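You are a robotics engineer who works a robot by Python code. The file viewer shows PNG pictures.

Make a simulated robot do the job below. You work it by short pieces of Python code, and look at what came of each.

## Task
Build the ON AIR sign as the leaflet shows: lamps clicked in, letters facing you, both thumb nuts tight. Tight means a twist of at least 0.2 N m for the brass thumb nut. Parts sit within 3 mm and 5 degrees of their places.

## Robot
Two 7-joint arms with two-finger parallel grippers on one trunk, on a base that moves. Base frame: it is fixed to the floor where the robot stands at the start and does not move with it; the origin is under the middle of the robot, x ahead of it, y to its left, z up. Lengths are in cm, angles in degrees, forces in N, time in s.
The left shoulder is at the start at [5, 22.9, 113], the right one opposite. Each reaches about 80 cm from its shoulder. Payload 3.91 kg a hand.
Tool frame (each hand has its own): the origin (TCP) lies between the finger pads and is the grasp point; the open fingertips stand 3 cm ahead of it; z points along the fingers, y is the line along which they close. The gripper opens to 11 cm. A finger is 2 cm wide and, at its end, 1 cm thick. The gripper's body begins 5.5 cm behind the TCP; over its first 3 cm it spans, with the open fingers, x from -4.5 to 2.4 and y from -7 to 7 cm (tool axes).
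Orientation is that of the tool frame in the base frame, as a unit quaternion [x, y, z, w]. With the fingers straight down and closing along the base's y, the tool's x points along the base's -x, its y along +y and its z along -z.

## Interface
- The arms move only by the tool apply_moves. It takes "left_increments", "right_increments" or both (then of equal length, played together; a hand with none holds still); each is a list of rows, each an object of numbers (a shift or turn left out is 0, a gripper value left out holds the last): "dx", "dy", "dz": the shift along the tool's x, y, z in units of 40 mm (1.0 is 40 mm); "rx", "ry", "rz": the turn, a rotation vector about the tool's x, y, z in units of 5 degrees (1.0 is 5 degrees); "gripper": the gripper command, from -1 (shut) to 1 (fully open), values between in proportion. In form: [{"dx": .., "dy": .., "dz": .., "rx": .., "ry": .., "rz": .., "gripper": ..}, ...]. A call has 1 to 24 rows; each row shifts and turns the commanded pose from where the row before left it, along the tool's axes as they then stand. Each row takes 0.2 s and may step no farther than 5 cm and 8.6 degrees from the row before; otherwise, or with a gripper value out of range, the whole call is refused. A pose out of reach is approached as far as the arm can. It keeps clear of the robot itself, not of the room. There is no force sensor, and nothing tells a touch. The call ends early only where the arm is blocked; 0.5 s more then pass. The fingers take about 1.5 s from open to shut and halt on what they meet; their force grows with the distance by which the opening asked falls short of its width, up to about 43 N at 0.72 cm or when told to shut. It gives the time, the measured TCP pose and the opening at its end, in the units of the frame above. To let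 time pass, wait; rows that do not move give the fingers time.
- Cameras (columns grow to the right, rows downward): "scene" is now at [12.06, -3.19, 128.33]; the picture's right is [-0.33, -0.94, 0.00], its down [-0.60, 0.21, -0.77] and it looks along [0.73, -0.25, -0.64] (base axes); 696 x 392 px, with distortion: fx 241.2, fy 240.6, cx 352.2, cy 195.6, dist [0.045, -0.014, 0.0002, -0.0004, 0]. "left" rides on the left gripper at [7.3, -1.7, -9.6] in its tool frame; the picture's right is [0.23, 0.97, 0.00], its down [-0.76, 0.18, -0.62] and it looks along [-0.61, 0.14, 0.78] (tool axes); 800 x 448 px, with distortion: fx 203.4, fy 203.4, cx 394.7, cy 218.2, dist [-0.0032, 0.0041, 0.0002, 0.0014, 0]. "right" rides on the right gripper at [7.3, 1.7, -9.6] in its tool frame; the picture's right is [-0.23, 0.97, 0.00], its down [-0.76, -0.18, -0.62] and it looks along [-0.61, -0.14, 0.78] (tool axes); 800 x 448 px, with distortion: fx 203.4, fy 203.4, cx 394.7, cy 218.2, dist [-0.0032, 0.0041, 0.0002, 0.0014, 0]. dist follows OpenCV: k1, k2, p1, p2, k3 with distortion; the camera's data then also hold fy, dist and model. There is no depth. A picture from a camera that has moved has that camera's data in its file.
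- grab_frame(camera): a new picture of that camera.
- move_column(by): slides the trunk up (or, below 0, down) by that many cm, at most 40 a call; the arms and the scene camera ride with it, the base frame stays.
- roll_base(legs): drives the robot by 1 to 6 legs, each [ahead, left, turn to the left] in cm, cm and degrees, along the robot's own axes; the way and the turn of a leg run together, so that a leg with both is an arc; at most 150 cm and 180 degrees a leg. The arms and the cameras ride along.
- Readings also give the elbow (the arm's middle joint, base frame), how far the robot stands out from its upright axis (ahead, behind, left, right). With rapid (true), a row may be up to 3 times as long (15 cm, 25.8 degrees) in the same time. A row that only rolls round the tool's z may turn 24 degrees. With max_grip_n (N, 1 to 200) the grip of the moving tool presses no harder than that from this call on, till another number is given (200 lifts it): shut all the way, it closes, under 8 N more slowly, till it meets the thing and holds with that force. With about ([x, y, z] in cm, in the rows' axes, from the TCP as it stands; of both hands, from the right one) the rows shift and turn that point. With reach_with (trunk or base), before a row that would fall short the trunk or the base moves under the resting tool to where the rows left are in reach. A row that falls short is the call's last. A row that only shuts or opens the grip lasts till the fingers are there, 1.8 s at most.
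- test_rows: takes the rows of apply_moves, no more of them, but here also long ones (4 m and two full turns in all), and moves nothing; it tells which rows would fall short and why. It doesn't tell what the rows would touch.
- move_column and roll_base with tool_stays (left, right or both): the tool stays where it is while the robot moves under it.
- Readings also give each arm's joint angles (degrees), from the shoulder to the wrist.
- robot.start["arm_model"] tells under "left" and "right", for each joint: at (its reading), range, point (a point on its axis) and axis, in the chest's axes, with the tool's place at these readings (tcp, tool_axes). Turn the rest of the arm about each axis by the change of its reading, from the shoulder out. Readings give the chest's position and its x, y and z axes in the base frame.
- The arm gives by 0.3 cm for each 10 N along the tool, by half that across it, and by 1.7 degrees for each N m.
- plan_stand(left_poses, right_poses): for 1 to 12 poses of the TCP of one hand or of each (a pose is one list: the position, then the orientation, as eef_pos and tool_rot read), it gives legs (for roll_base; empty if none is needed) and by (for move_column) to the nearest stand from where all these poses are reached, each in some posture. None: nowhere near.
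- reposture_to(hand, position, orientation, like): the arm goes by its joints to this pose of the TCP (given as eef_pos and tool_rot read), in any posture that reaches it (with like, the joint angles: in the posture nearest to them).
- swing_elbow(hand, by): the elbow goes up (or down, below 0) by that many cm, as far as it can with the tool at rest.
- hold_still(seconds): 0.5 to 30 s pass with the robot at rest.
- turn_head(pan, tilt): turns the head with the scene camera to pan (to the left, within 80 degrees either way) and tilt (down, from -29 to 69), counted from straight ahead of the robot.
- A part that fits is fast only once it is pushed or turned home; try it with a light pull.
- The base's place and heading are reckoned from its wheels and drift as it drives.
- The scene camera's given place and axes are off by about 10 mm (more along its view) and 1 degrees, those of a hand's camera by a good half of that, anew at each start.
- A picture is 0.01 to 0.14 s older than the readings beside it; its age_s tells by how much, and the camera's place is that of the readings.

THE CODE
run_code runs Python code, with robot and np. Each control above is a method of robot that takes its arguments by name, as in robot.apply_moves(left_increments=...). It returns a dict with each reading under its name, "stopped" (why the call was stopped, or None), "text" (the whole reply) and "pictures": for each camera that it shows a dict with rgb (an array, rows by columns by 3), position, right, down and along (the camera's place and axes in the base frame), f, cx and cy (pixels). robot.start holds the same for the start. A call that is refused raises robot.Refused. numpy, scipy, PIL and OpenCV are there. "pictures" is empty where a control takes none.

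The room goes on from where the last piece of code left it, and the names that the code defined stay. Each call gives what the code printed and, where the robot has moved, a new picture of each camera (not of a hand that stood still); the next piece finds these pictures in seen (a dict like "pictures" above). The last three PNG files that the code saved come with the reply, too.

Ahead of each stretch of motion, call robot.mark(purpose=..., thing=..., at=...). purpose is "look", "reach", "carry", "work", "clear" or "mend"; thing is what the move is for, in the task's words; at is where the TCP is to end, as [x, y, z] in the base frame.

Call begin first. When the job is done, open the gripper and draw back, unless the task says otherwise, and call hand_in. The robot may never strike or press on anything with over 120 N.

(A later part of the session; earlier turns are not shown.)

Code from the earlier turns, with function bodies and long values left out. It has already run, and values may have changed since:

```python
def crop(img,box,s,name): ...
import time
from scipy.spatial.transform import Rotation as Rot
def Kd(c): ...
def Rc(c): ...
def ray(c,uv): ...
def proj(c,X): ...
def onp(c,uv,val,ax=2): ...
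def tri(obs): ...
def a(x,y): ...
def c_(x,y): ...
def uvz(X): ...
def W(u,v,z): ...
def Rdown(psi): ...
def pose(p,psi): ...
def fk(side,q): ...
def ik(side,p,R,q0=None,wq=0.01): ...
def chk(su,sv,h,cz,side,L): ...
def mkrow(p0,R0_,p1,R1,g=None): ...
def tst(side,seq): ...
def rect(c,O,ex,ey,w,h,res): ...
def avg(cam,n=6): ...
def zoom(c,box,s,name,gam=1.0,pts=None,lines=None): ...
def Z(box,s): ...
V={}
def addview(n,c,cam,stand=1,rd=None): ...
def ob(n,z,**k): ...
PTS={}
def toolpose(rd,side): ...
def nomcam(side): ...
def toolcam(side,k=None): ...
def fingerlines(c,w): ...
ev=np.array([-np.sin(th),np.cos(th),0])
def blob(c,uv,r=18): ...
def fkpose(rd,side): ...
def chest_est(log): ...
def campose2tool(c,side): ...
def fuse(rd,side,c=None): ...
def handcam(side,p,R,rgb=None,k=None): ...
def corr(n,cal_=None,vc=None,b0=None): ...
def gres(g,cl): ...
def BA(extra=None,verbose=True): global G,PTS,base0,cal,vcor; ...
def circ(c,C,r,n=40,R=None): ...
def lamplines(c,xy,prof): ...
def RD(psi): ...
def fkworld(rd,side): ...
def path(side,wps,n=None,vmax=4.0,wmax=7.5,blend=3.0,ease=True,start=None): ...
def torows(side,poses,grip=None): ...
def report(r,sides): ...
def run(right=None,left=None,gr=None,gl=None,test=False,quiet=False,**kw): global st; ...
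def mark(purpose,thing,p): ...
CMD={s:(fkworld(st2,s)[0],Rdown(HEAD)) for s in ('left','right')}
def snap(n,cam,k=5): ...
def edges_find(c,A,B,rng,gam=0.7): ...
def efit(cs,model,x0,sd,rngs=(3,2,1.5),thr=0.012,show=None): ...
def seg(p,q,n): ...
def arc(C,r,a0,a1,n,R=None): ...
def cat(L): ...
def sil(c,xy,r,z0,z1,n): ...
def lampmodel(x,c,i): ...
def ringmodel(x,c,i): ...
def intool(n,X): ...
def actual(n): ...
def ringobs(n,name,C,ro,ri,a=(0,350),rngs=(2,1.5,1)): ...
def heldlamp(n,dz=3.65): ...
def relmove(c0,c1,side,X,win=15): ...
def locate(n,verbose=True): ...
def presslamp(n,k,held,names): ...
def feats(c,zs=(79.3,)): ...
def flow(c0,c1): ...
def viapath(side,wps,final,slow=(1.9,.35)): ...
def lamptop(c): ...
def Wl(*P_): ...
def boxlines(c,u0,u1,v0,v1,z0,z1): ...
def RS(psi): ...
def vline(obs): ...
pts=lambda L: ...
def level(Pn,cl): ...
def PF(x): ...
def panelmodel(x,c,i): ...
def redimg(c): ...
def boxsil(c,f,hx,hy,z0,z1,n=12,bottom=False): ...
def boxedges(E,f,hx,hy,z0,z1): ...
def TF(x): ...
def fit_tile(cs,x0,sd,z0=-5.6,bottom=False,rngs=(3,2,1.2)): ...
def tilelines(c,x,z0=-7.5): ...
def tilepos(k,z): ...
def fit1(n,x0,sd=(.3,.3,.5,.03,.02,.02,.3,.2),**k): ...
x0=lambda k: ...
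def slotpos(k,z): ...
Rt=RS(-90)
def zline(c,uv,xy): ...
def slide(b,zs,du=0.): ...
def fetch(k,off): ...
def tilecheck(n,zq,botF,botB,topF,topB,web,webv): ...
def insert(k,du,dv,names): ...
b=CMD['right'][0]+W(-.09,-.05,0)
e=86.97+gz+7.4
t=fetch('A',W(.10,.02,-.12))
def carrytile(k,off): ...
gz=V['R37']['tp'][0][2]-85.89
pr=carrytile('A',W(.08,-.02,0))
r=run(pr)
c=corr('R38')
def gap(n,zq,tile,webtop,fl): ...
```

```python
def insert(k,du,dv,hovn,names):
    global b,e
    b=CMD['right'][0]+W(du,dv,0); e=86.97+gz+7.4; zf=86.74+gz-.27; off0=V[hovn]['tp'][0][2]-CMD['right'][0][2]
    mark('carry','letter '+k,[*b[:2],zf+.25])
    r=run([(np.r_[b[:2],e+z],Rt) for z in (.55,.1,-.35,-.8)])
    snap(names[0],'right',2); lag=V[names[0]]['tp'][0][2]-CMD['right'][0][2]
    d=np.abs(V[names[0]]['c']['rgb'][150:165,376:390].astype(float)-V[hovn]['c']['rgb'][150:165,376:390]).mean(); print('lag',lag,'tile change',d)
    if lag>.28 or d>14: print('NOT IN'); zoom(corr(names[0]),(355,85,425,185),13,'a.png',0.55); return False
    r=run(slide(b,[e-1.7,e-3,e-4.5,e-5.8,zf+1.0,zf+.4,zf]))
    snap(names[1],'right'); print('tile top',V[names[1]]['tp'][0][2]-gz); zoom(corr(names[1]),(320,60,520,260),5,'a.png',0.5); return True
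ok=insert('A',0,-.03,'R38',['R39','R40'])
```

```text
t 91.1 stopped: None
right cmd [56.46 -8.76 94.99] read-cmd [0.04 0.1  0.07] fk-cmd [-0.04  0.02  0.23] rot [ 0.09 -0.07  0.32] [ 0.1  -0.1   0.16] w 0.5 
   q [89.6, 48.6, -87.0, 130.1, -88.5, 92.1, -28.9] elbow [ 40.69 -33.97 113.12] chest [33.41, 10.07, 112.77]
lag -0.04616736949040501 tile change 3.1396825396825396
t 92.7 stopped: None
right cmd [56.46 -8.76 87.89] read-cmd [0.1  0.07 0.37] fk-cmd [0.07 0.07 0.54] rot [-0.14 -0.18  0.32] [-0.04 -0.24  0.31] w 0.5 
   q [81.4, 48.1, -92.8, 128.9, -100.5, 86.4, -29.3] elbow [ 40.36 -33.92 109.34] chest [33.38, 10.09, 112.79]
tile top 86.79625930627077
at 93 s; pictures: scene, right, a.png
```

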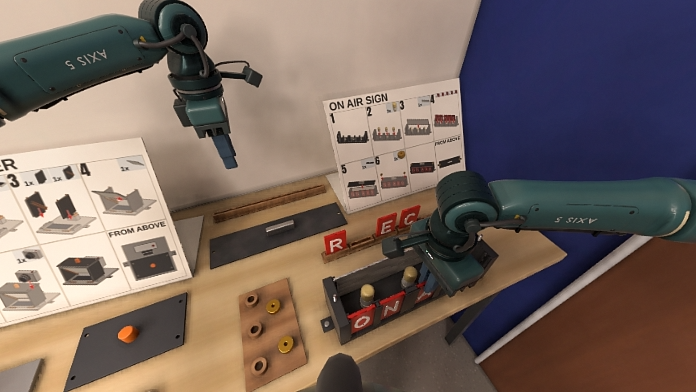

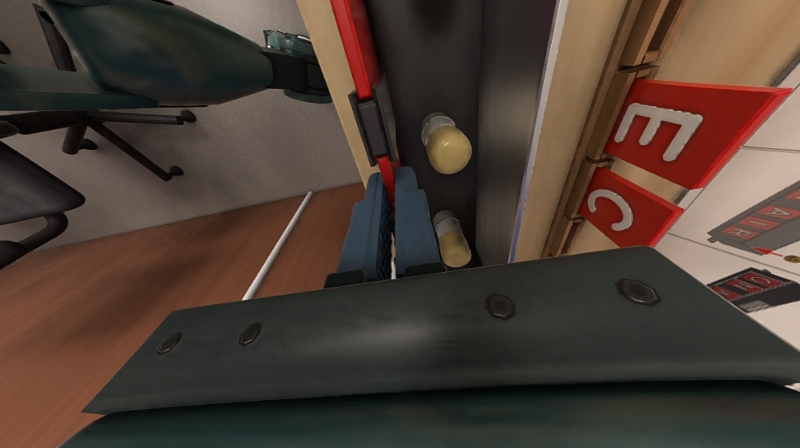

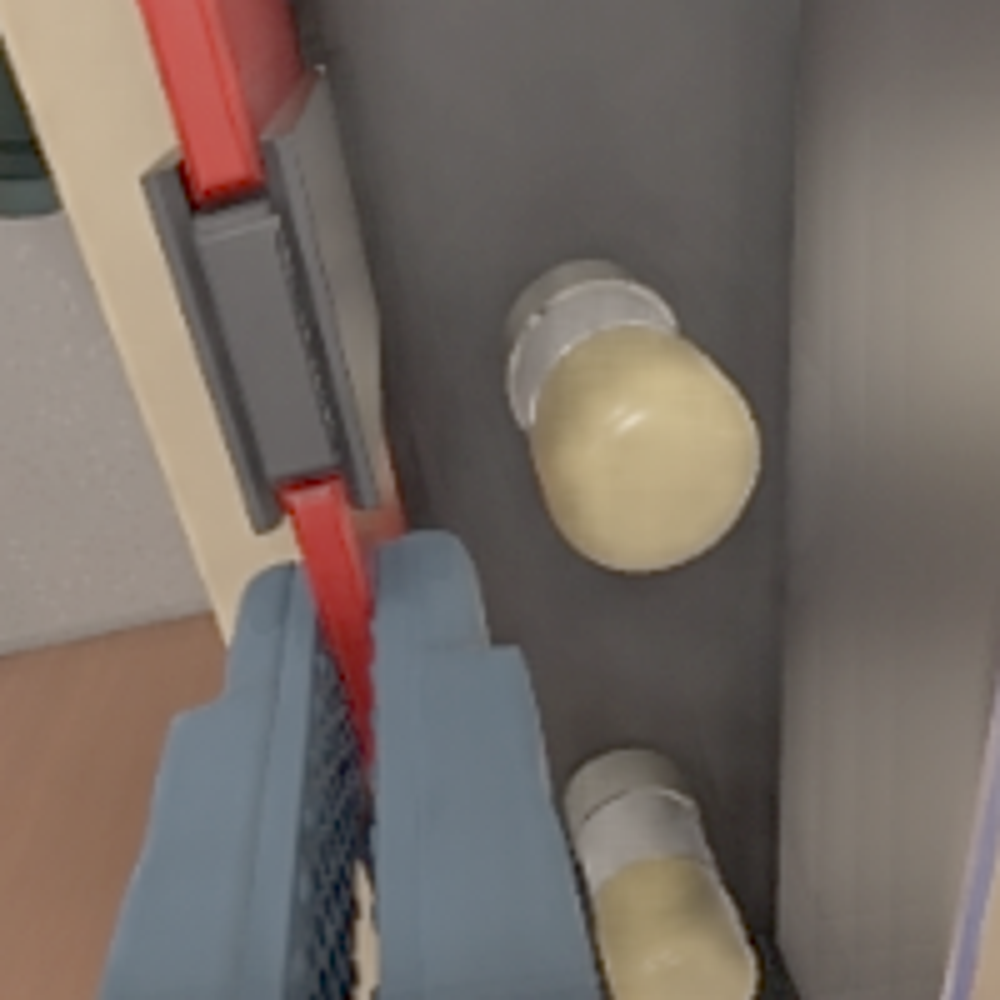

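```python
t=fetch('I',W(.12,.05,-.12))
snap('R41','right',2); it=intool('R41',tilepos('I',85.89)); print(it)
if abs(it[0])<.3 and abs(it[1])<.25:
    r=run([(t,Rt)],gr=0,quiet=True); print(r['right_width'])
    snap('R42','right'); gz=V['R42']['tp'][0][2]-85.89; print(gz)
    r=run(carrytile('I',W(.10,.02,0)))
    snap('R43','right',6); c=corr('R43')
    zoom(c,(345,60,435,185),11,'a.png',0.55,pts=proj(c,np.array(list(PTS.values()))))
```

```text
open 1.48
t 96.2 stopped: None
right cmd [ 74.04 -30.05  87.22] read-cmd [0.05 0.13 0.03] fk-cmd [-0.06  0.01  0.1 ] rot [ 0.11 -0.23  0.16] [ 0.11 -0.16  0.14] w 1.98 
   q [81.5, 40.2, -87.9, 67.3, -94.6, 84.2, -83.2] elbow [ 44.39 -31.84 109.26] chest [33.55, 10.18, 113.04]
[0.04 0.02 1.29]
0.46
1.3240518189303572
t 99.7 stopped: None
right cmd [ 56.47 -14.54  96.69] read-cmd [0.2  0.01 0.1 ] fk-cmd [ 0.06 -0.01  0.24] rot [ 0.21  0.27 -0.  ] [0.18 0.3  0.04] w 0.46 
   q [91.5, 58.0, -85.6, 127.0, -85.6, 94.1, -41.1] elbow [ 35.66 -36.03 113.62] chest [33.35, 10.12, 112.92]
at 100 s; pictures: scene, right, a.png
```

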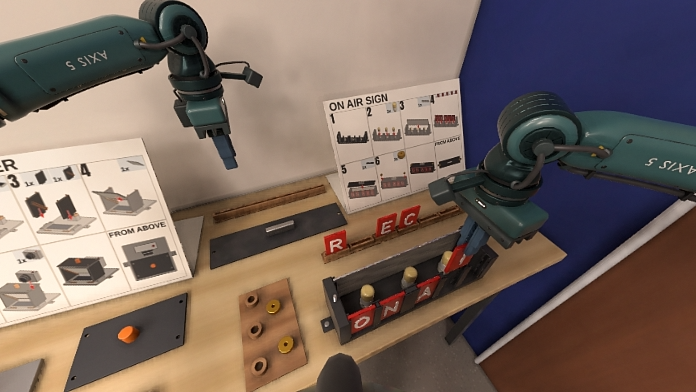

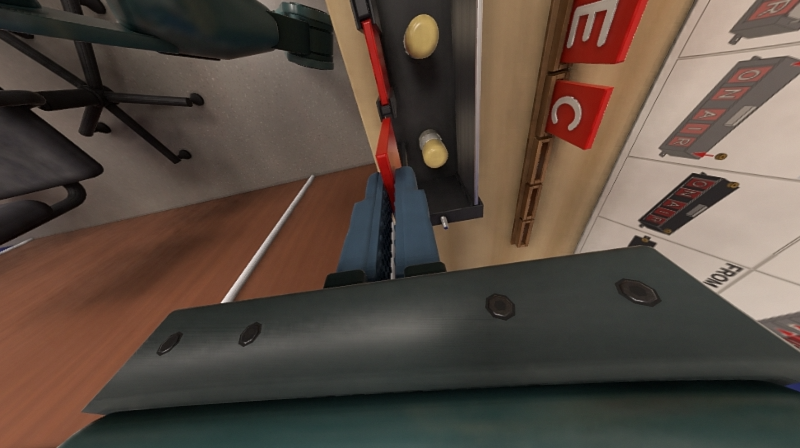

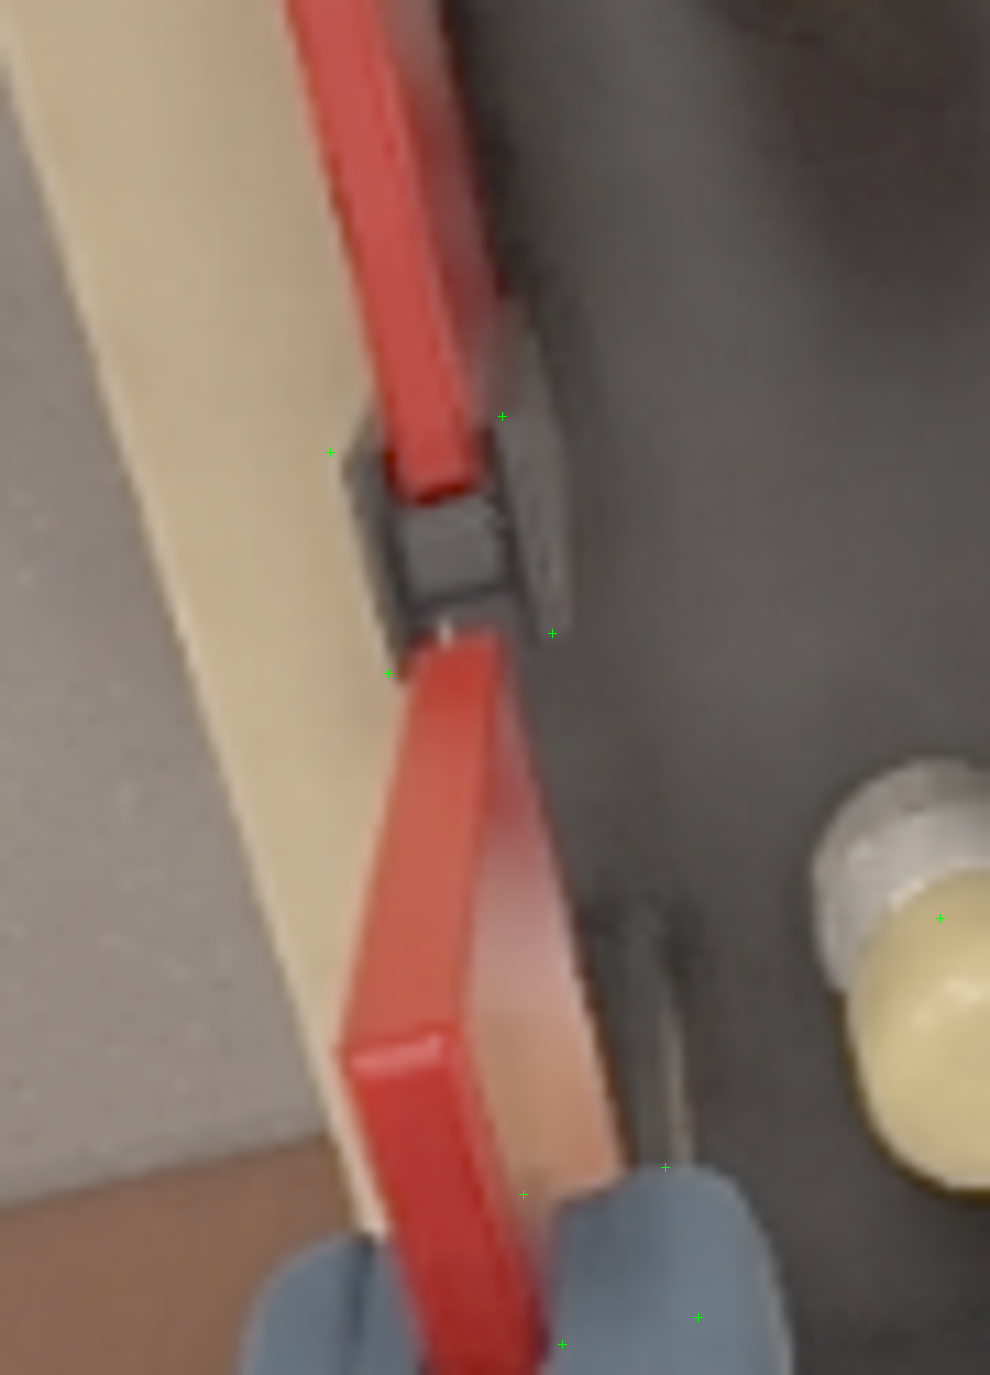

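```python
gap('R43',Z((345,60),11),((414,652),(502,630)),((399,535),(487,515),(501,573),(415,594)),((341,462),(398,686),(503,425),(556,638)))
```

```text
tcp [ 56.66 -14.64  96.76] off [ 0.19 -0.1   0.07] rot [0.21 0.25 0.03] 
tile [[56.30014212331721, -12.037707102714522], [56.93429685547392, -12.039004794649127]] [ 56.62 -12.04] 
web [[56.27, -11.49], [56.92, -11.51], [56.93, -11.9], [56.28, -11.89]] [ 56.6 -11.7] 
flange [[56.0, -10.94], [56.0, -12.46], [57.17, -10.98], [57.23, -12.4]] [ 56.6  -11.69]
at 100 s; pictures: none, as the robot has not moved
```

```python
ok=insert('I',-.02,-.06,'R43',['R44','R45'])
```

```text
t 100.8 stopped: None
right cmd [ 56.45 -14.6   94.89] read-cmd [ 0.11 -0.08  0.09] fk-cmd [0.05 0.01 0.29] rot [0.14 0.18 0.16] [0.13 0.16 0.06] w 0.46 
   q [89.3, 58.3, -86.8, 127.4, -88.5, 92.3, -41.2] elbow [ 35.49 -35.97 112.85] chest [33.36, 10.12, 112.92]
lag 0.1454654342495303 tile change 4.055555555555555
t 102.4 stopped: None
right cmd [ 56.45 -14.6   87.79] read-cmd [0.07 0.03 0.41] fk-cmd [ 0.09 -0.07  0.52] rot [ 0.07  0.09 -0.  ] [ 0.03  0.13 -0.02] w 0.46 
   q [80.8, 57.9, -91.6, 126.2, -99.4, 85.4, -41.5] elbow [ 35.67 -35.6  109.93] chest [33.33, 10.16, 112.94]
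tile top 86.87159489830248
at 102 s; pictures: scene, right, a.png
```

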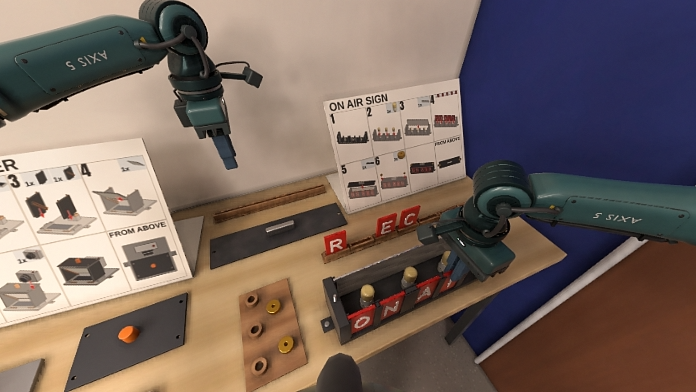

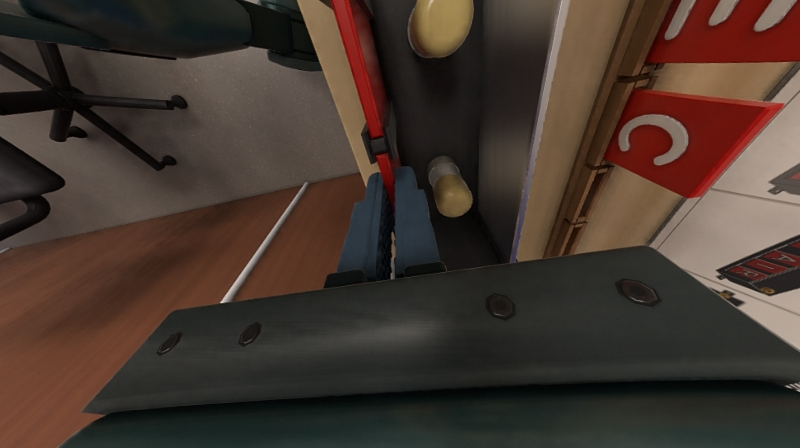

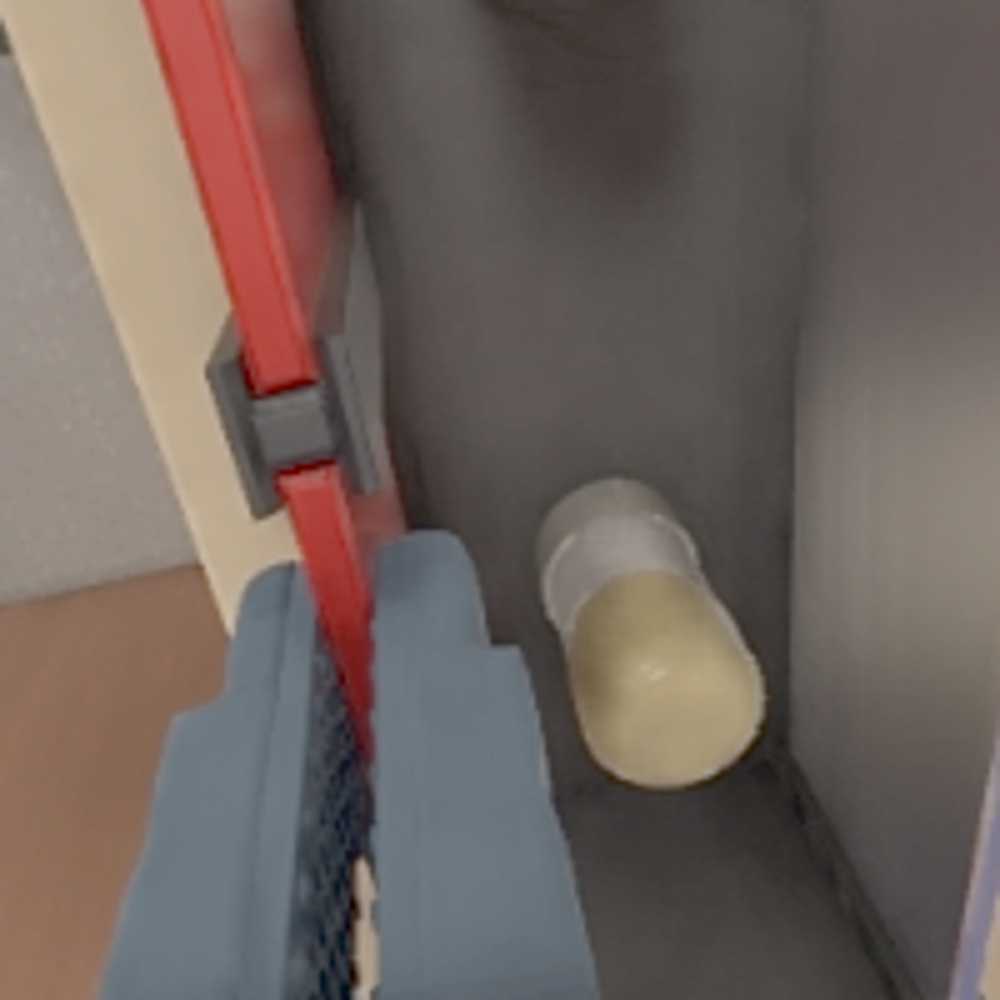

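```python
run([(tilepos('R',93.5),Rt),(tilepos('R',87.2),Rt),(tilepos('R',99),Rt),(slotpos('R',99),Rt),(slotpos('R',87.8),Rt)],test=True)
t=fetch('R',W(.10,.0,-.10))
snap('R46','right',2); it=intool('R46',tilepos('R',85.89)); print(it)
if abs(it[0])<.3 and abs(it[1])<.25:
    r=run([(t,Rt)],gr=0,quiet=True); print(r['right_width'])
    snap('R47','right'); gz=V['R47']['tp'][0][2]-85.89; print(gz)
    r=run(carrytile('R',W(.12,.02,0)))
    snap('R48','right',6); c=corr('R48')
    zoom(c,(345,60,435,185),11,'a.png',0.55,pts=proj(c,np.array(list(PTS.values()))))
```

```text
5 rows every row is in reach
open 1.47
t 105.9 stopped: None
right cmd [73.85  3.   87.2 ] read-cmd [0.04 0.11 0.14] fk-cmd [0.03 0.09 0.29] rot [-0.23 -0.11 -0.09] [-0.27 -0.14 -0.09] w 1.97 
   q [83.3, 10.3, -93.2, 84.0, -96.4, 85.1, -36.0] elbow [ 54.99 -19.78 109.33] chest [33.37, 10.05, 112.81]
[-0.07  0.05  1.38]
0.57
1.300208471112498
t 110.3 stopped: None
right cmd [ 56.48 -20.3   96.67] read-cmd [ 0.07 -0.06  0.03] fk-cmd [ 0.07 -0.08  0.21] rot [ 0.25 -0.05 -0.  ] [ 0.16 -0.2   0.05] w 0.57 
   q [89.0, 65.8, -83.1, 122.7, -87.1, 95.0, -53.3] elbow [ 31.45 -36.79 112.88] chest [33.4, 10.01, 112.96]
at 110 s; pictures: scene, right, a.png
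```

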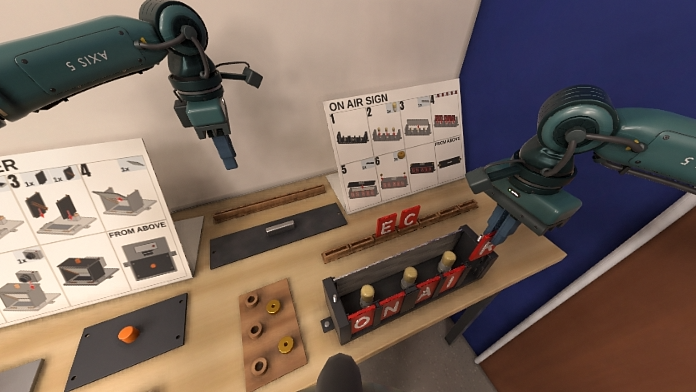

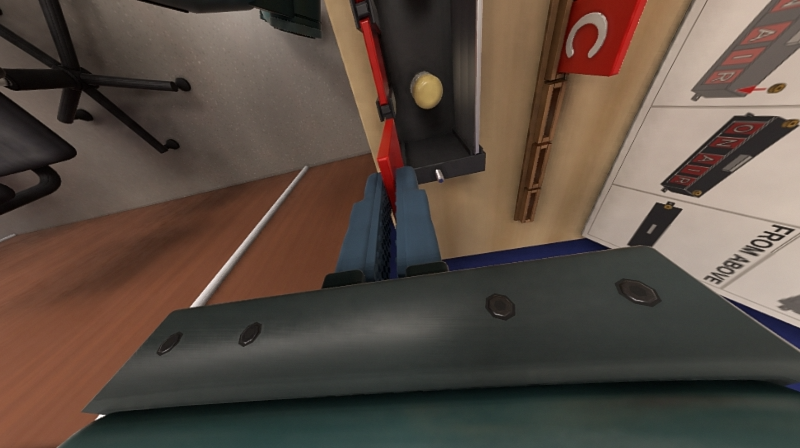

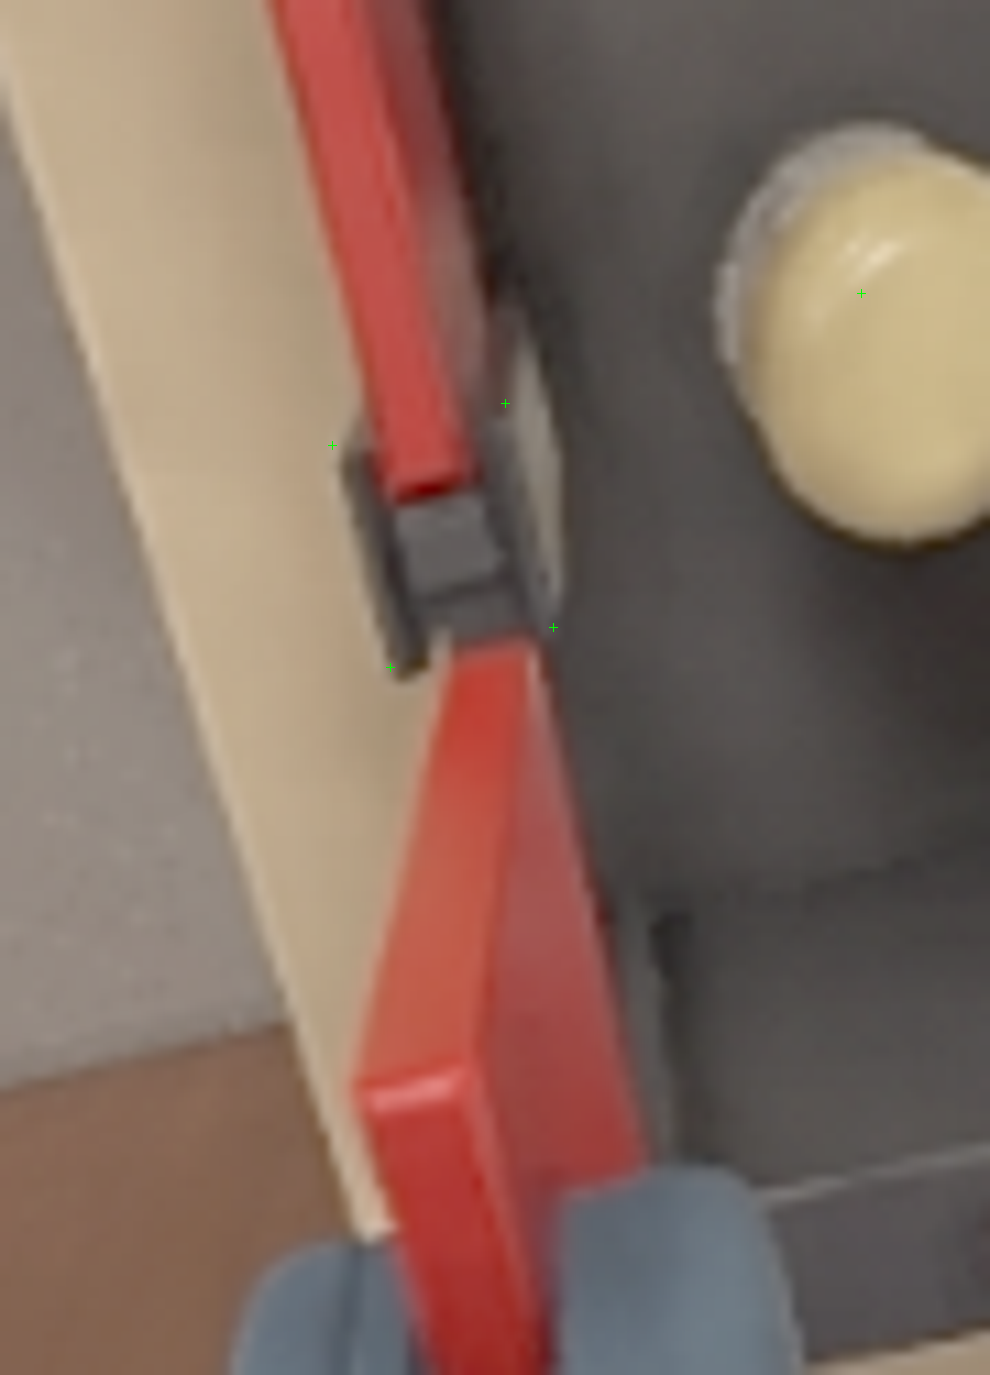

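```python
zq=Z((345,60),11)
gap('R48',zq,((449,655),(535,637)),((397,535),(485,514),(500,570),(414,593)),((338,457),(398,684),(503,420),(556,630)))
tc=toolcam('right')
for nm,g_,tp_,bt in (('R',gz,((352,1085),(478,1055)),((449,655),(535,637))),('A',1.42,((350,1083),(468,1055)),((412,672),(501,652))),('I',1.32,((338,1050),(460,1020)),((414,652),(502,630)))):
    print(nm,np.mean([onp(tc,zq(*q),g_) for q in tp_],0),np.mean([onp(tc,zq(*q),g_+7.4) for q in bt],0))
```

```text
tcp [ 56.6  -20.46  96.75] off [ 0.13 -0.16  0.08] rot [ 0.24 -0.09  0.02] 
tile [[56.529228363821204, -17.928906387668412], [57.14194402361097, -17.95236611572332]] [ 56.84 -17.94] 
web [[56.26, -17.31], [56.91, -17.32], [56.93, -17.7], [56.28, -17.7]] [ 56.6  -17.51] 
flange [[55.99, -16.72], [56.01, -18.26], [57.18, -16.77], [57.24, -18.17]] [ 56.61 -17.48]
R [2.47 0.05 1.3 ] [2.49 0.24 8.7 ]
A [2.43 0.   1.42] [ 2.42 -0.04  8.82]
I [2.63 0.02 1.32] [2.57 0.01 8.72]
at 110 s; pictures: none, as the robot has not moved
```

```python
Rt0=Rt
Rt=Rot.from_rotvec(ev*np.radians(1.45))*Rt0
ok=insert('R',-.02,.03,'R48',['R49','R50'])
```

```text
t 111.4 stopped: None
right cmd [ 56.46 -20.27  94.87] read-cmd [ 0.05 -0.21  0.01] fk-cmd [ 0.05 -0.06  0.18] rot [ 0.01 -0.14 -0.  ] [ 0.03 -0.12  0.03] w 0.57 
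   q [86.9, 65.1, -84.4, 122.1, -88.8, 94.1, -53.3] elbow [ 31.73 -36.65 112.24] chest [33.42, 10.01, 112.96]
lag 0.006372581730488491 tile change 4.7936507936507935
t 113.1 stopped: None
right cmd [ 56.46 -20.27  87.77] read-cmd [0.19 0.13 0.34] fk-cmd [0.07 0.03 0.37] rot [-0.24 -0.09  0.  ] [-0.17 -0.02  0.01] w 0.57 
   q [78.6, 64.3, -88.6, 121.0, -98.1, 86.2, -53.3] elbow [ 32.   -36.61 109.87] chest [33.38, 10.09, 112.88]
tile top 86.78338644360714
at 113 s; pictures: scene, right, a.png
```

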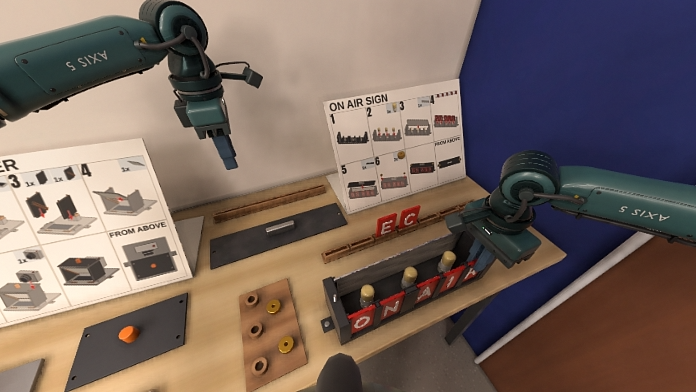

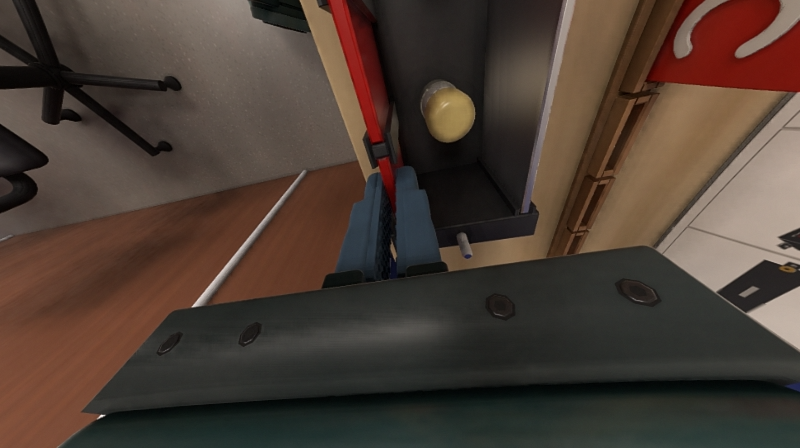

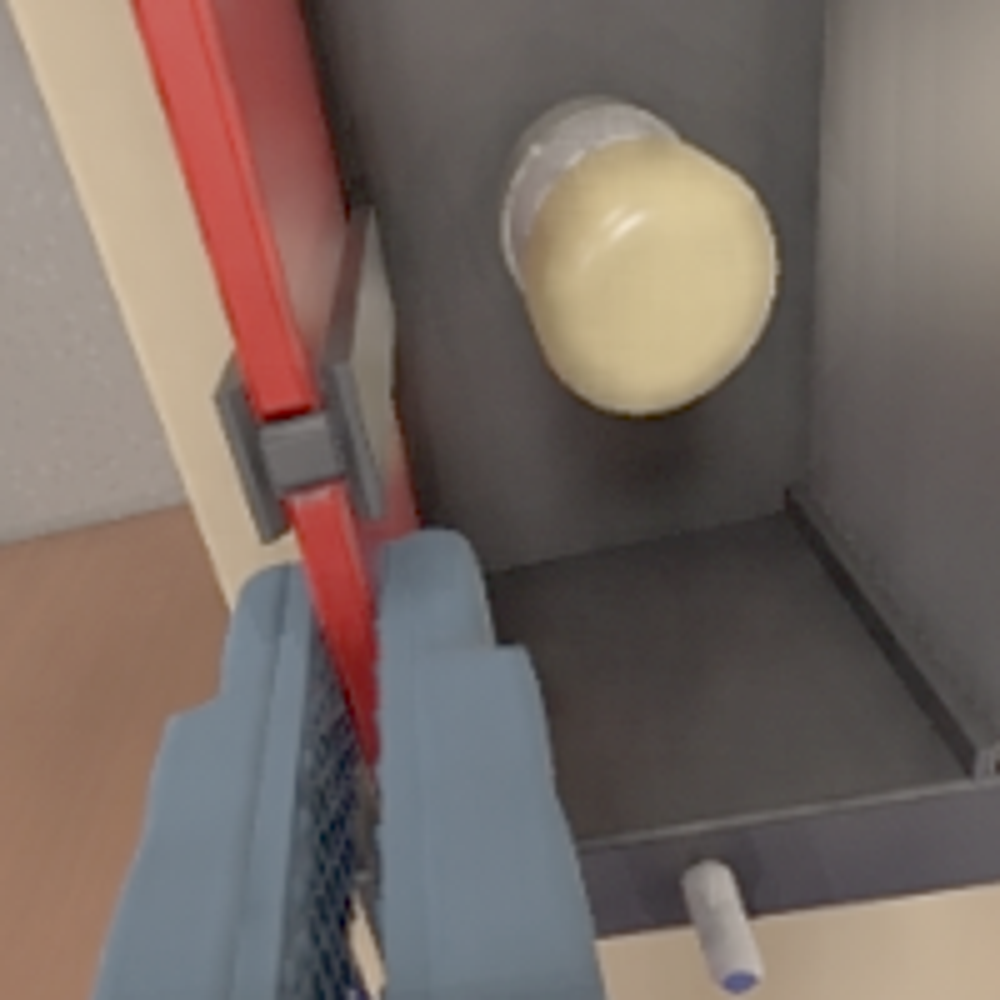

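```python
c=corr('L9'); zoom(c,(350,0,620,200),5.5,'a.png',0.7,pts=proj(c,np.array(list(PTS.values()))))
c=corr('L5'); zoom(c,(430,130,570,300),8,'b.png',0.7,pts=proj(c,np.array(list(PTS.values()))))
c=corr('R31'); zoom(c,(470,0,680,140),7,'c.png',0.7,pts=proj(c,np.array(list(PTS.values()))))
```

```text
at 113 s; pictures: a.png, b.png, c.png
```

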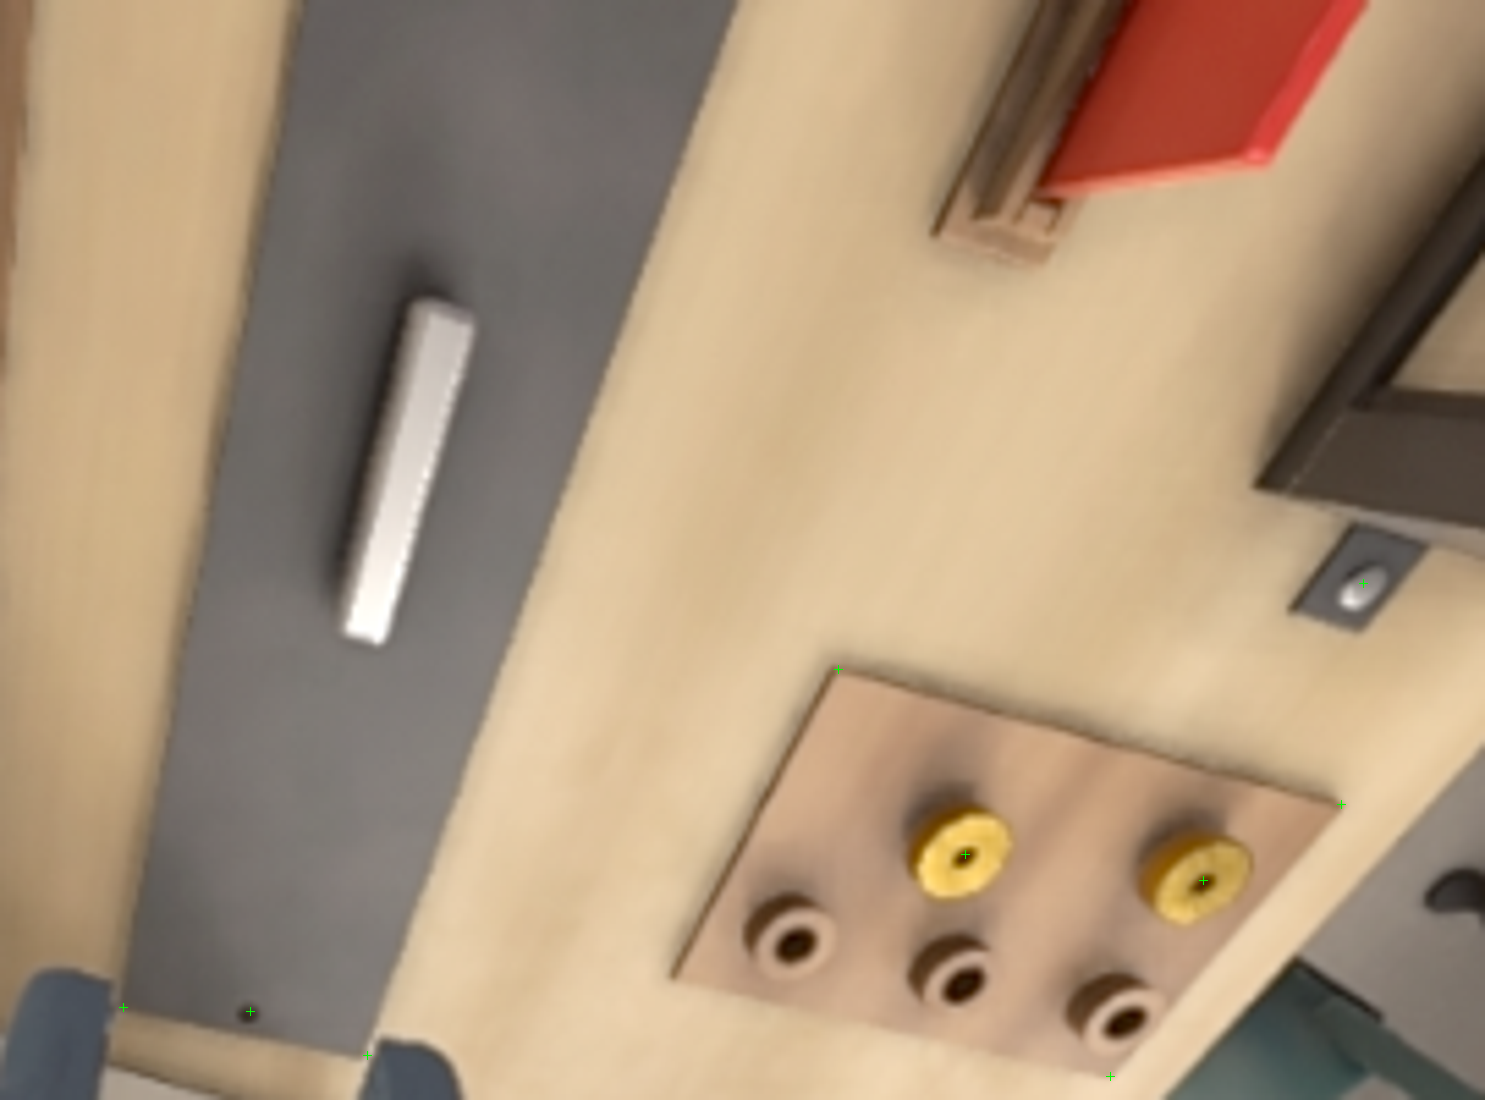

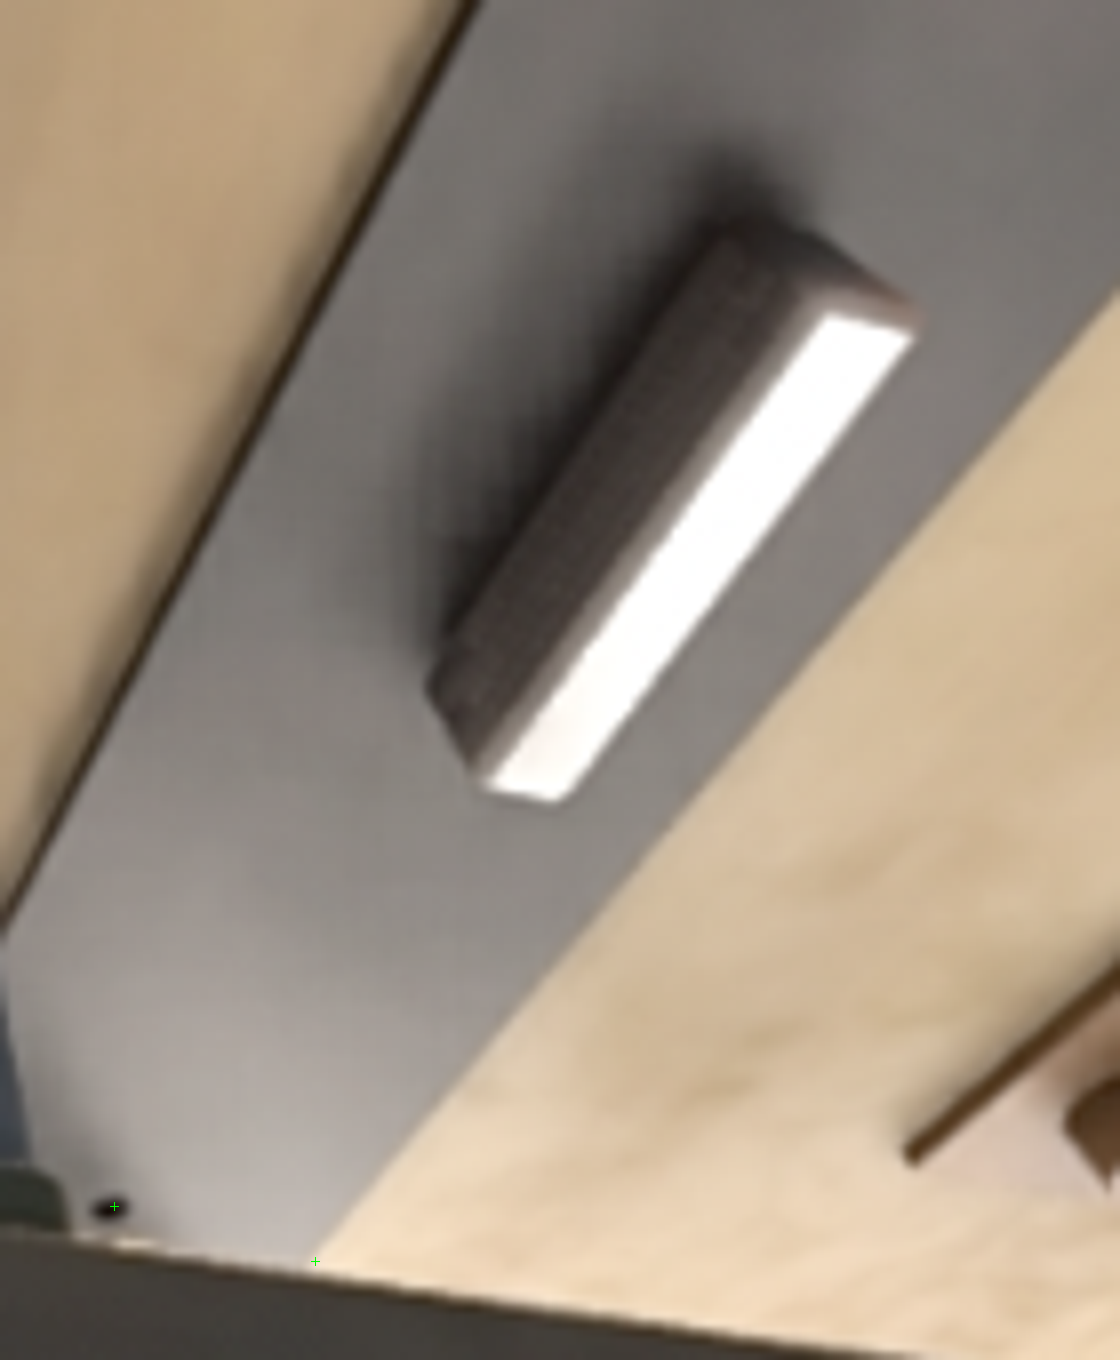

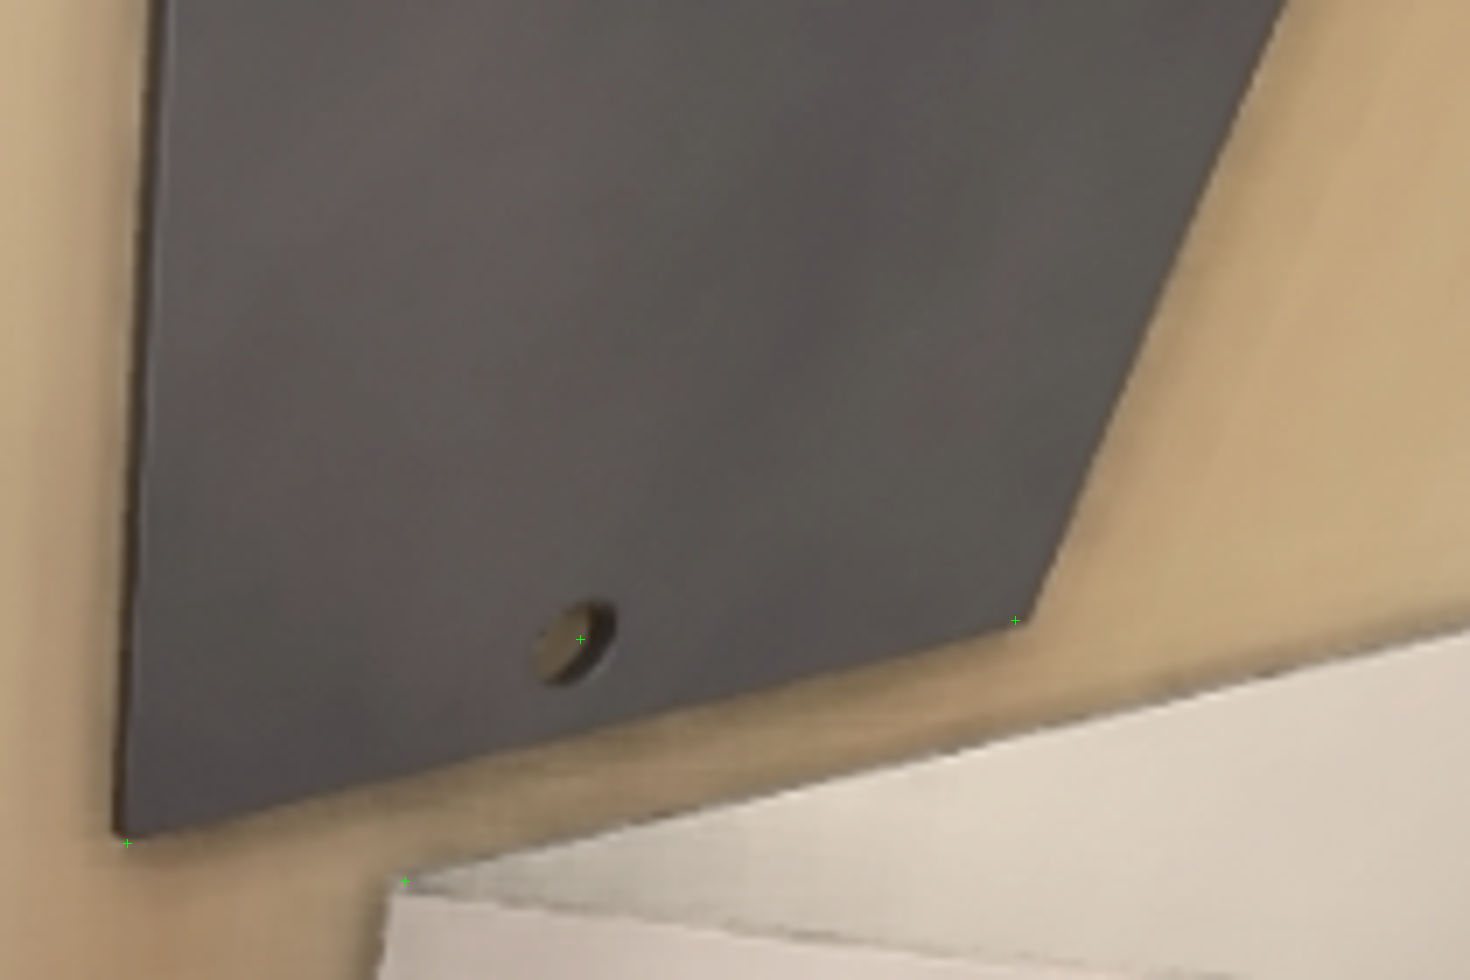

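```python
ob('L9',Z((350,0),5.5),holeL=(248,1014),lidBL=(121,1008),lidFL=(368,1059),nutF=(963,857),nutN=(1202,882),matBR=(839,672),matFR=(1343,807),screwL=(1363,587),hBR=(418,312),hFR=(473,323),hFL=(383,646),hBL=(342,634))
ob('L5',Z((430,130),8),holeL=(111,1209),hBR=(826,313),hFR=(914,333),hFL=(557,801),hBL=(486,787))
ob('L4',Z((440,90),4.3),hBR=(316,264),hFR=(361,272),hFL=(207,513),hBL=(174,505))
ob('L2',Z((330,0),4),hBR=(372,676),hBL=(522,656))
ob('R31',Z((470,0),7),holeR=(575,643),lidFR=(127,840),lidBR=(1027,622))
ob('R30',Z((320,60),6),studL=(887,433),wLOF=(185,385)); V['R30']['obs']['wLOB']=np.array([579.,64.2]); V['R30']['obs']['screwL']=np.array([426.,55.5])
ob('R50',Z((320,60),5),studR=(739,981),P4FL=(216,393),P4FR=(264,545),P4BL=(345,360),P4BR=(387,512))
V['R28']['obs'].pop('studL')
for v in V.values(): v['obs'].pop('panelTL',None) if v is V['R22'] else None
V['R23']['obs']={}; V['S6']['obs']={}
def level2(Pn,cl):
    z=np.array([Pn[a][2] for a in ('hBR','hFR','hFL','hBL')]); return level(Pn,cl)+list((z-z.mean())/.03)
t0=time.time(); BA(level2); print(time.time()-t0)
for k in ('holeL','holeR','lidFL','lidFR','lidBL','lidBR','hBR','hFR','hFL','hBL','studL','studR','wLOF','wLOB','wROF','wROB','nutN','nutF','sockL','sockM','sockR','screwL'): print(k,uvz(PTS[k]))
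c=corr('R31'); x,inf=efit([c],lambda x,c,i:arc([x[0],x[1],PTS['holeR'][2]],x[2],0,345,24),[*PTS['holeR'][:2],.38],[.2,.2,.1],rngs=(2,1.5,1)); print('hole r',x[2],inf['mad'])
```

```text
S0 rms 0.35 [-0.01 -0.   -0.01  0.01  0.04 -0.04] {'screwL': [1.0, 0.1]}
R0 rms 0.44 [-0.02  0.02  0.06  0.03 -0.02  0.06] {'lidFR': [1.5, -0.2]}
L0 rms 0.42 [ 0.03 -0.02  0.05  0.02 -0.07 -0.  ] {'matBR': [-0.8, -0.7]}
S2 rms 0.32 [ 0.02 -0.    0.01 -0.02 -0.03  0.04] {'matFR': [-0.0, -0.9]}
R2 rms 0.24 [ 0.02 -0.02 -0.01 -0.01  0.    0.03] {}
L2 rms 0.34 [ 0.04  0.   -0.02 -0.02 -0.   -0.07] {'hBR': [1.3, -0.3]}
R3 rms 0.27 [-0.03  0.    0.02 -0.03  0.02 -0.04] {'fLa': [0.0, 0.9]}
L3 rms 0.38 [-0.02  0.05  0.05  0.01  0.03  0.04] {'studL': [1.1, 0.3]}
R4 rms 0.24 [ 0.01 -0.03 -0.    0.    0.01  0.02] {}
R6 rms 0.27 [ 0.    0.07 -0.03 -0.03 -0.03  0.05] {}
R7 rms 0.20 [ 0.04  0.06 -0.04 -0.    0.   -0.  ] {}
R10 rms 0.07 [-0.03  0.04 -0.02  0.   -0.   -0.01] {}
R12 rms 0.23 [ 0.04 -0.05  0.02  0.04 -0.04 -0.11] {}
R13 rms 0.25 [-0.01  0.   -0.02 -0.   -0.   -0.02] {}
R15 rms 0.02 [ 0.    0.01 -0.01  0.   -0.   -0.  ] {}
R17 rms 0.31 [ 0.02 -0.    0.05  0.02  0.03  0.05] {'matBR': [-0.8, 0.3]}
R18 rms 0.12 [ 0.01  0.01 -0.01 -0.01  0.05  0.04] {}
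L4 rms 0.16 [ 0.04 -0.02 -0.03 -0.04 -0.02  0.05] {}
R22 rms 0.17 [-0.05 -0.02 -0.   -0.01  0.01 -0.01] {}
L5 rms 0.26 [-0.01 -0.02  0.01  0.    0.01  0.02] {}
L9 rms 0.30 [-0.03 -0.05 -0.04 -0.02 -0.02 -0.02] {'hBR': [1.1, -0.3]}
R28 rms 0.18 [ 0.03 -0.01 -0.03 -0.01 -0.01 -0.03] {}
R30 rms 0.16 [-0.09 -0.09  0.01  0.    0.02  0.02] {}
R31 rms 0.13 [ 0.02  0.01 -0.01  0.01  0.01  0.01] {}
R50 rms 0.36 [-0.04  0.06 -0.    0.   -0.   -0.01] {}
scene [ 0.02 -0.63 -0.12 -1.15  0.12 -0.07] sd [0.1  0.16 0.11 0.13 0.1  0.08]
right [ 0.11  0.11  1.82 -0.29 -0.08  0.08] sd [0.01 0.07 0.1  0.06 0.05 0.04]
left [ 0.12 -0.38  0.04 -0.3   0.35 -0.17] sd [0.02 0.07 0.1  0.07 0.06 0.05]
base0 [ 0.49 -0.5   1.12] G [ 2.3   2.53  4.61 -6.43  0.95  0.11  2.98] sd [0.03 0.02 0.03 0.12 0.01 0.02 0.12]
gres [-0.08  0.03 -0.03 -0.09  0.06 -0.02 -0.02 -0.11  0.01 -0.14  0.06  0.08 -0.09  0.31 -0.1   0.08 -0.34 -0.28  0.12 -0.58  0.19  0.49  0.06  1.8  -0.   -0.29
 -0.12 -0.06  0.23 -0.31  0.17 -0.37 -0.05  0.37 -0.18  0.04  0.46  0.12  0.02  0.08 -0.29 -0.49 -0.32 -0.27  0.13 -0.09]
11.690657615661621
holeL [85.82 29.69 78.43]
holeR [85.95 -2.12 78.44]
lidFL [81.39 30.42 78.43]
lidFR [81.62 -3.05 78.42]
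lidBL [90.06 30.58 78.43]
lidBR [90.3  -2.96 78.43]
hBR [86.57 10.55 80.69]
hFR [85.46 10.51 80.65]
hFL [85.37 17.21 80.64]
hBL [86.4  17.19 80.65]
studL [59.99  7.99 88.58]
studR [ 60.12 -23.7   88.63]
wLOF [55.6   8.82 86.94]
wLOB [64.29  8.88 86.95]
wROF [ 55.79 -24.62  86.95]
wROB [ 64.55 -24.58  86.91]
nutN [59.23 17.79 79.92]
nutF [66.68 18.76 79.92]
sockL [60.22  1.6  80.64]
sockM [60.28 -7.89 80.66]
sockR [ 60.33 -17.36  80.66]
screwL [59.95 10.1  78.41]
hole r 0.3758052008418507 0.17
at 113 s; pictures: none, as the robot has not moved
```

```python
p0=CMD['right'][0].copy(); p0[2]=88.0
waitR=W(64.5,-30,99)
pr=path('right',[([*p0[:2],93],Rt0),(W(59,-24,98),RD(-70)),(waitR,RD(-15))],start=(p0,Rt))
Rl=RD(90.45); tl=W(85.87,13.77,81.9)-W(.10,.03,-.15)
pl=path('left',[([*tl[:2],92],Rl),(tl,Rl)],n=len(pr),vmax=3)
print(len(pr)); run([(p0,Rt)]+pr,[CMD['left']]+pl,test=True)
run([pr[-1]]*4,[(tl,Rl),(W(80,13.7,95),Rl),(W(60.06,-7.87,95),Rl),(W(60.06,-7.87,90.6),Rl)],test=True)
mark('clear','letter R',waitR)
r=run([(p0,Rt),(p0,Rt)],gr=[0,1.5],quiet=True); print(r['right_width'])
mark('reach','lid',tl)
r=run(pr,pl,[1.5]*3+[4.6]*(len(pr)-3),3.0)
Rt=Rt0
snap('L10','left'); snap('R51','right'); snap('S10','scene')
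c=corr('L10'); zoom(c,(250,0,650,300),3.8,'a.png',0.7,pts=proj(c,np.array(list(PTS.values()))))
zoom(corr('S10'),(310,210,510,355),7.5,'b.png',0.7)
```

```text
13
14 rows every row is in reach
4 rows every row is in reach
1.52
t 116.8 stopped: None
right cmd [ 64.5 -30.   99. ] read-cmd [0.19 0.11 0.02] fk-cmd [ 0.    0.02 -0.11] rot [0.35 0.22 0.03] [0.3  0.04 0.  ] w 4.57 
   q [89.7, 58.3, -80.9, 93.6, -89.3, 98.8, -149.6] elbow [ 35.76 -36.21 113.2 ] chest [33.52, 10.03, 113.21]
left cmd [85.77 13.74 82.05] read-cmd [-0.05  0.    0.02] fk-cmd [-0.13 -0.08 -0.16] rot [-0.07 -0.09 -0.24] [-0.09 -0.08 -0.22] w 2.98 
   q [81.1, 29.1, -98.5, 77.0, -94.9, 75.7, -20.7] elbow [ 73.4   39.98 108.7 ] chest [33.52, 10.03, 113.21]
at 117 s; pictures: scene, right, left, a.png, b.png
```

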